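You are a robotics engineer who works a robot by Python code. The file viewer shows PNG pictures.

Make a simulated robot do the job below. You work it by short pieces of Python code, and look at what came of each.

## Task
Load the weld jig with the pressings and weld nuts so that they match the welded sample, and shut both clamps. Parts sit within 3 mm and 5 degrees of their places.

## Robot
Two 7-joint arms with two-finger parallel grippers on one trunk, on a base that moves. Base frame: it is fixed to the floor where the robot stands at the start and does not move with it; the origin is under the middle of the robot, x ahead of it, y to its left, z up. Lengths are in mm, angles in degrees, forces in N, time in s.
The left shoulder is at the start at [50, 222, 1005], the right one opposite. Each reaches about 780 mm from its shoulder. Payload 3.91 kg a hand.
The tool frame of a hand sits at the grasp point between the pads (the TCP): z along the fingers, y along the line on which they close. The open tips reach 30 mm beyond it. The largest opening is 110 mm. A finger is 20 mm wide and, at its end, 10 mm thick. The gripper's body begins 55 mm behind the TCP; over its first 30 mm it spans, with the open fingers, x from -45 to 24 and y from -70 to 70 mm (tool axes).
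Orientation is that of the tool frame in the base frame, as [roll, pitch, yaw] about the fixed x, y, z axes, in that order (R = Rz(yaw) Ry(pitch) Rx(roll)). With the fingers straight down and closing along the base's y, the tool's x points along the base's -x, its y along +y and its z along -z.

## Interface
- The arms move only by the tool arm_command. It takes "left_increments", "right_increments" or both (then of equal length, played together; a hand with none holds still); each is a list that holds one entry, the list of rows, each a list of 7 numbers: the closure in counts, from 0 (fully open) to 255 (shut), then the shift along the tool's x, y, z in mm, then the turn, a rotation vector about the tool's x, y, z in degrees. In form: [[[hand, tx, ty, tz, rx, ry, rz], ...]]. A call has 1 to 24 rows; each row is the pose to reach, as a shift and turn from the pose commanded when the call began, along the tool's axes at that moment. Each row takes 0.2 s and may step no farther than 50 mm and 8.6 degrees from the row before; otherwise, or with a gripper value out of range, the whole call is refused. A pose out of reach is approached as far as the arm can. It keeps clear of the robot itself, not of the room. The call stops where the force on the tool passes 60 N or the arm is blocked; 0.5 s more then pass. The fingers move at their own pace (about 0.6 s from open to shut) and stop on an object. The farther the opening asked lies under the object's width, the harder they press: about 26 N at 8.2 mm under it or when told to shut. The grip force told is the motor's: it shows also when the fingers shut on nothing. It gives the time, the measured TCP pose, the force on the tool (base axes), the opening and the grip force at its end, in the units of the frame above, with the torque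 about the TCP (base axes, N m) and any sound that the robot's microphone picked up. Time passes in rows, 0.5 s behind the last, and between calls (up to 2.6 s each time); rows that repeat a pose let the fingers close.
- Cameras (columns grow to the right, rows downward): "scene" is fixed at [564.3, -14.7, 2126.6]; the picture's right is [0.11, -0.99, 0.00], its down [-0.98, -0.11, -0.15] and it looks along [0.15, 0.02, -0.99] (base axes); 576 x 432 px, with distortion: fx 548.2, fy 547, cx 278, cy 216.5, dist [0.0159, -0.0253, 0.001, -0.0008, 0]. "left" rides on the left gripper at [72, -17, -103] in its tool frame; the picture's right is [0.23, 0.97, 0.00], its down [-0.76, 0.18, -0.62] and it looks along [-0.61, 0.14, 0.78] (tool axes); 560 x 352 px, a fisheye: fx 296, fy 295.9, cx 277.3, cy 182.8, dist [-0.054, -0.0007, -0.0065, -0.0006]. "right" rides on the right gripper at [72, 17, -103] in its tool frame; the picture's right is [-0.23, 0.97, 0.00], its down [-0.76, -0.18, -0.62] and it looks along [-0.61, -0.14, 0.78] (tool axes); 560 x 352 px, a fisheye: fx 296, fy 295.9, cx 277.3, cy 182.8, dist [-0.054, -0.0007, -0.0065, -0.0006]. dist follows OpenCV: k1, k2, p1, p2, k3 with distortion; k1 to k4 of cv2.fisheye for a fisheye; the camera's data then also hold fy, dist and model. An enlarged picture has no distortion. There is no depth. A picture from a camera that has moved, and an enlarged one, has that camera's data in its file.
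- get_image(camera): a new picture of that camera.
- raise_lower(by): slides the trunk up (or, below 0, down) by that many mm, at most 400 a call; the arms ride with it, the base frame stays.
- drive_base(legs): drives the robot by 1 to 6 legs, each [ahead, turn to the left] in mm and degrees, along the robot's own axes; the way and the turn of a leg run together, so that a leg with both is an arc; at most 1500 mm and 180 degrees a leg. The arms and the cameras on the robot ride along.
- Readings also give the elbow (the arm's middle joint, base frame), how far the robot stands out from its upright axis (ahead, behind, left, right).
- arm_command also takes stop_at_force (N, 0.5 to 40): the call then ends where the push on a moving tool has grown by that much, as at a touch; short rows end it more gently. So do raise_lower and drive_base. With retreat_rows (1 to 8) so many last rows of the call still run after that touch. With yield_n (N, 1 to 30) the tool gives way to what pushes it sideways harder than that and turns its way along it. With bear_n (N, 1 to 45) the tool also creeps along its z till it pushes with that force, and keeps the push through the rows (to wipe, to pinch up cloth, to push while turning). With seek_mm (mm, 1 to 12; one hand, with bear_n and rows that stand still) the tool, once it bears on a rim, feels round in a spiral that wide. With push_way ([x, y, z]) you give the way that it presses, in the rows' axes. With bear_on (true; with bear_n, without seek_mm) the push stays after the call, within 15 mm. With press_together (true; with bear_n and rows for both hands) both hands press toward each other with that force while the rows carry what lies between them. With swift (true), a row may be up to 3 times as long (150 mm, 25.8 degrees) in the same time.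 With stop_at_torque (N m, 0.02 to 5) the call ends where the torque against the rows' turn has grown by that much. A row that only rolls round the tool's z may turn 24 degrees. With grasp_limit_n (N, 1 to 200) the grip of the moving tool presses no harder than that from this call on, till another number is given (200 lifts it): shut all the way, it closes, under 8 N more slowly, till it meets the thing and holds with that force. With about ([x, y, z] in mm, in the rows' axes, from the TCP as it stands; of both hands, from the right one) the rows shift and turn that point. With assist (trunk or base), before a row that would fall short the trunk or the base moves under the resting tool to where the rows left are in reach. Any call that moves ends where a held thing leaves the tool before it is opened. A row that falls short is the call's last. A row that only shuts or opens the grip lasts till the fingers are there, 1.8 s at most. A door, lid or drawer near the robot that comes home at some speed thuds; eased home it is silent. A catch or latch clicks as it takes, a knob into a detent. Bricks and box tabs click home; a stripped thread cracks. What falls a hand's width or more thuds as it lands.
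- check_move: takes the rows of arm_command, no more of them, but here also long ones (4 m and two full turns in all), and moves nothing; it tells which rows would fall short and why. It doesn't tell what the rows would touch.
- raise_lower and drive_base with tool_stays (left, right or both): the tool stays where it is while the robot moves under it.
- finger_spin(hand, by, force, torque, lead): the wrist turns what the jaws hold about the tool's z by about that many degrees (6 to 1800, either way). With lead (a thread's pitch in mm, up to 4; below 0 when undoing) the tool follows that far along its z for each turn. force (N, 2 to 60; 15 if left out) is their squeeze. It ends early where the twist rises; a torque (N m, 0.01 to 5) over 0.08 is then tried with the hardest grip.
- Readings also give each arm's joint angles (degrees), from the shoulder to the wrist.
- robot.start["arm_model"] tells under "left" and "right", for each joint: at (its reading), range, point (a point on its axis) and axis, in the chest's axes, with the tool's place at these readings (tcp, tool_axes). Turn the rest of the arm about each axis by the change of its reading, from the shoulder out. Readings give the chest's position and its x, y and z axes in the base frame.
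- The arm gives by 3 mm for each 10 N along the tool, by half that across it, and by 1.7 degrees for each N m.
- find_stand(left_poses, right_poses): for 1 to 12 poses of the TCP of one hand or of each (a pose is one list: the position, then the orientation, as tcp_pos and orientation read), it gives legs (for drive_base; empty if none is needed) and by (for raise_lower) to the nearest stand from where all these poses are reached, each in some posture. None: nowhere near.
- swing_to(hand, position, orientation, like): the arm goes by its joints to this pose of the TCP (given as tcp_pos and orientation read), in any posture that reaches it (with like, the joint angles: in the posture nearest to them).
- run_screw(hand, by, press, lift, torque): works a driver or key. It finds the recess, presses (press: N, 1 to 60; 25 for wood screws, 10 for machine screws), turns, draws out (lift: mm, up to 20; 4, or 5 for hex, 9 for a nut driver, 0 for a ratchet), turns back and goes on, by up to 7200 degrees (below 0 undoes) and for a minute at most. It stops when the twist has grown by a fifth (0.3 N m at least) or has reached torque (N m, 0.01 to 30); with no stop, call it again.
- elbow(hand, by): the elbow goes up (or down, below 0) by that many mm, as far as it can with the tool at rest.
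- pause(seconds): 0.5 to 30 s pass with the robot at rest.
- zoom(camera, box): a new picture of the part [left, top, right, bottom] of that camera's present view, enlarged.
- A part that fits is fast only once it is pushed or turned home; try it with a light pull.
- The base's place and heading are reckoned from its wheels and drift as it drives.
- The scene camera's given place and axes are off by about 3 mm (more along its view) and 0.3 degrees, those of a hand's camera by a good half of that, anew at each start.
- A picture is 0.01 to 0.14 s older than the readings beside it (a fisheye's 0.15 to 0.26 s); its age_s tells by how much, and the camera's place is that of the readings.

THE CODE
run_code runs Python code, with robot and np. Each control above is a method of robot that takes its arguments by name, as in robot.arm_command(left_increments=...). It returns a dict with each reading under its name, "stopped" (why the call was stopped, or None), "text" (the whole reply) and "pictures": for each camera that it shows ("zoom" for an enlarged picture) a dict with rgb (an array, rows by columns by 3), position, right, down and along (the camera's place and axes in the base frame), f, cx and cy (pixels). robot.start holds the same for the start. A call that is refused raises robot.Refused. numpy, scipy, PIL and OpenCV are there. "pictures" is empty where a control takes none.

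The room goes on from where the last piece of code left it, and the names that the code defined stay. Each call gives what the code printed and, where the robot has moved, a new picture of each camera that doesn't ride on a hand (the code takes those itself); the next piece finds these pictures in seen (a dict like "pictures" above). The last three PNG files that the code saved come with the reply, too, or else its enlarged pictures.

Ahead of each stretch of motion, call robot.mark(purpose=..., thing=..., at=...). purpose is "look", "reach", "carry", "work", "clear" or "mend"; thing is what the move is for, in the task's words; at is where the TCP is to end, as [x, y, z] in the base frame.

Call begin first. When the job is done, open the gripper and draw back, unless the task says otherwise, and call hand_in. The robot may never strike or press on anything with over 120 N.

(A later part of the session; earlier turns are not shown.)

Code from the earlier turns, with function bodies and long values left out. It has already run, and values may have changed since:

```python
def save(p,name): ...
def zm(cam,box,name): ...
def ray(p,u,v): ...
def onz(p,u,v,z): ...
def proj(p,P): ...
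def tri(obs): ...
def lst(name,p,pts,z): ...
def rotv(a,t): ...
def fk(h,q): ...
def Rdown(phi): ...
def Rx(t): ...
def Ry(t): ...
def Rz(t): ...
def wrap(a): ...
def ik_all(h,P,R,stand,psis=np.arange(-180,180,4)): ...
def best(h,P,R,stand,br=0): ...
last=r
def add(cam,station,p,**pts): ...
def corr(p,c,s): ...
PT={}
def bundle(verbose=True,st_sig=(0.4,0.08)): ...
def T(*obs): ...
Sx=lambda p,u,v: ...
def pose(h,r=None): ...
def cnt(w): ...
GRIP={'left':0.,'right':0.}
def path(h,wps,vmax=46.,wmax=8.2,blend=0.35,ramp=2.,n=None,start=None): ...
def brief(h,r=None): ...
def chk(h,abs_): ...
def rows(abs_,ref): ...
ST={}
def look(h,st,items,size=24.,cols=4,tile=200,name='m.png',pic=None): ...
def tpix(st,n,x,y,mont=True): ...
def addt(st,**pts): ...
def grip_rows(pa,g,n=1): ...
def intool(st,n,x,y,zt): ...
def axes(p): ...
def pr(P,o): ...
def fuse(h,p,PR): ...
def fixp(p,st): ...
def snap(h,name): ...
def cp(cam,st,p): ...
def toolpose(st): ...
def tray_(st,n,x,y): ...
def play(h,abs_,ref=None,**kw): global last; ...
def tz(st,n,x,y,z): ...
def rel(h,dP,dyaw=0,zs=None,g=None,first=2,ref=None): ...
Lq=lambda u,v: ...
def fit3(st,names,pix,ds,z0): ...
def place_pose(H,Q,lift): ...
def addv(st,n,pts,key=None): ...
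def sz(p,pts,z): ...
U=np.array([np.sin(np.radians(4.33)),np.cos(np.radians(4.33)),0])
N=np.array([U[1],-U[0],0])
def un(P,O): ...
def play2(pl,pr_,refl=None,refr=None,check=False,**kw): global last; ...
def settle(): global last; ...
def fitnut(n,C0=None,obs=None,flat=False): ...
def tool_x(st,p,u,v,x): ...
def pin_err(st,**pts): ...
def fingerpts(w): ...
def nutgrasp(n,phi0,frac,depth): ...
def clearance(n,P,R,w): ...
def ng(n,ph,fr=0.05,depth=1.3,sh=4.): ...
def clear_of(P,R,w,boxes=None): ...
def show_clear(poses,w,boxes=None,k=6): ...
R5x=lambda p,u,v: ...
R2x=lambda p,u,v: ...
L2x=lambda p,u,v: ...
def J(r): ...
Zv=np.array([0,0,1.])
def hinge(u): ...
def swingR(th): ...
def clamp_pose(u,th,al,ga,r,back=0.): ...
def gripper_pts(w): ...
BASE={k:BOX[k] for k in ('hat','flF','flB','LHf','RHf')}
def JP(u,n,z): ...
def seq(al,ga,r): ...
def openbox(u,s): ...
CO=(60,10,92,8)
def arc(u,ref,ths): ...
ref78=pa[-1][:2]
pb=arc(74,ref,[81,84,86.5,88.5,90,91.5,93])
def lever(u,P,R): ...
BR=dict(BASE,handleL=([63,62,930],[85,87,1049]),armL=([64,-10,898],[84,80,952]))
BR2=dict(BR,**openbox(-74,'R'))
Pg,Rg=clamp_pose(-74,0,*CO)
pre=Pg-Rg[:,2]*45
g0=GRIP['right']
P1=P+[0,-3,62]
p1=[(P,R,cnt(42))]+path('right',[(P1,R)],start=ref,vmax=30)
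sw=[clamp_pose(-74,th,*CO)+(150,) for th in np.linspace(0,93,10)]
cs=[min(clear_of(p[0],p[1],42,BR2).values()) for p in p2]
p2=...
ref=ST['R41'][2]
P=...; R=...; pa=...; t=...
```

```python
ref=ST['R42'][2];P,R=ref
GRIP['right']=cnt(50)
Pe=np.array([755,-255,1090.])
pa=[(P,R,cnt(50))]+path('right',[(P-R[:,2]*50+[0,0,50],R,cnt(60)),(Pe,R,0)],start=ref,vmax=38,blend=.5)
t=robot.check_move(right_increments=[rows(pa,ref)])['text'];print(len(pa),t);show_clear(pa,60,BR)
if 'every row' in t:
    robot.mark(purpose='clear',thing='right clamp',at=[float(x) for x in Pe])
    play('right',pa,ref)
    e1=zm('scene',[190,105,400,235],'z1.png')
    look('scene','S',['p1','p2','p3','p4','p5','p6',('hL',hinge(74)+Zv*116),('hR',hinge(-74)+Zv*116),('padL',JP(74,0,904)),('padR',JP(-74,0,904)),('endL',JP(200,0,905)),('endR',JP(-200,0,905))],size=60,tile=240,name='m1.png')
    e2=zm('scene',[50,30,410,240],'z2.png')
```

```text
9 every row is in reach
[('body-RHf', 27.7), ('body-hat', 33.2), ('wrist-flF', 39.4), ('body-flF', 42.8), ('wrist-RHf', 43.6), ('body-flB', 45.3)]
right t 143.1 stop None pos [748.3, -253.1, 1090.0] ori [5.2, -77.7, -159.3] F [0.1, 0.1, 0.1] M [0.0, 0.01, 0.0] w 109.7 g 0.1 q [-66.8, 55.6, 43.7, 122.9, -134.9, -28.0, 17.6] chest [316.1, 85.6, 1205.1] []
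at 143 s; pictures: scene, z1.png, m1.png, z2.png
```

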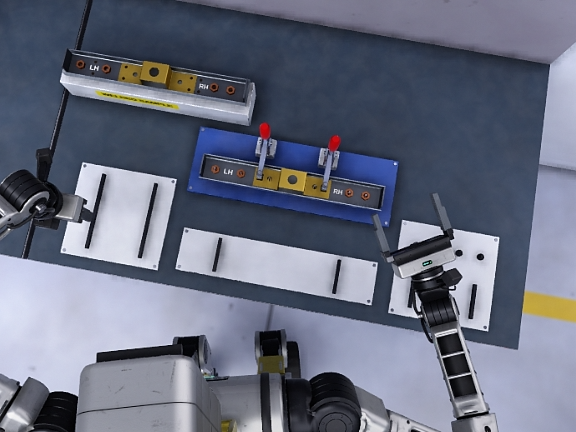

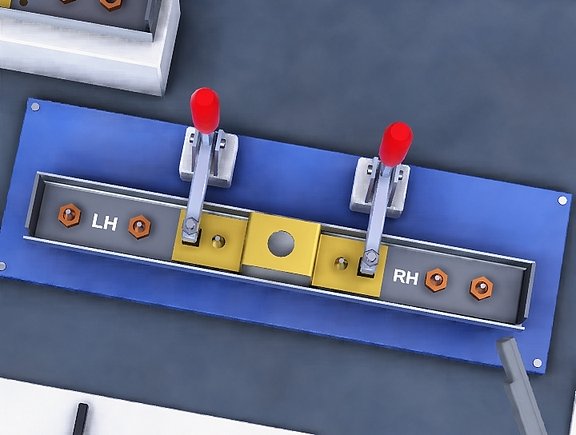

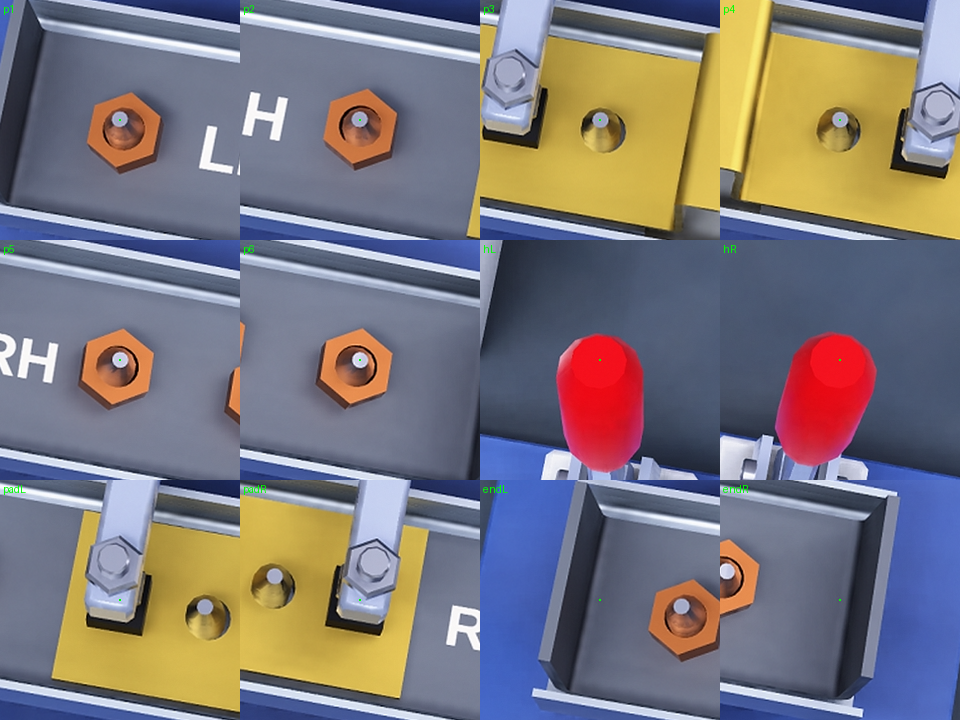

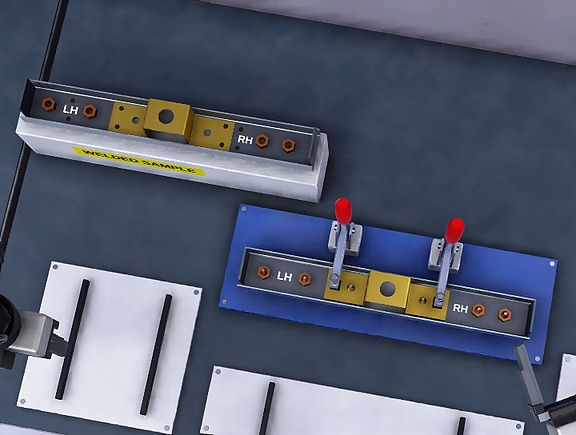

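```python
for n,a,b in [('p1',(131,93),(116,168)),('p2',(368,89),(354,164)),('p5',(123,328),(112,404)),('p6',(362,328),(349,403))]:
    A,B=tz('S',n,*a,904),tz('S',n,*b,904);v=A-B
    print(n,'offset',((A+B)/2-PT[n])[:2],'yaw to jig %.1f'%np.degrees(np.arctan2(v@U,v@N)))
for n,a,b in [('s0',(135,299),(108,421)),('s3',(851,298),(830,418))]:
    v=tz('S',n,*a,943)-tz('S',n,*b,943);print(n,'yaw %.1f'%np.degrees(np.arctan2(v@U,v@N)))
```

```text
p1 offset [-0.81 -0.2 ] yaw to jig 0.2
p2 offset [0.16 0.18] yaw to jig 0.6
p5 offset [ 0.11 -0.61] yaw to jig 1.1
p6 offset [ 0.19 -0.37] yaw to jig -0.7
s0 yaw 1.0
s3 yaw 1.8
at 143 s; pictures: none, as the robot has not moved
```

Request:
hand_in()

```text
Handed in.
```

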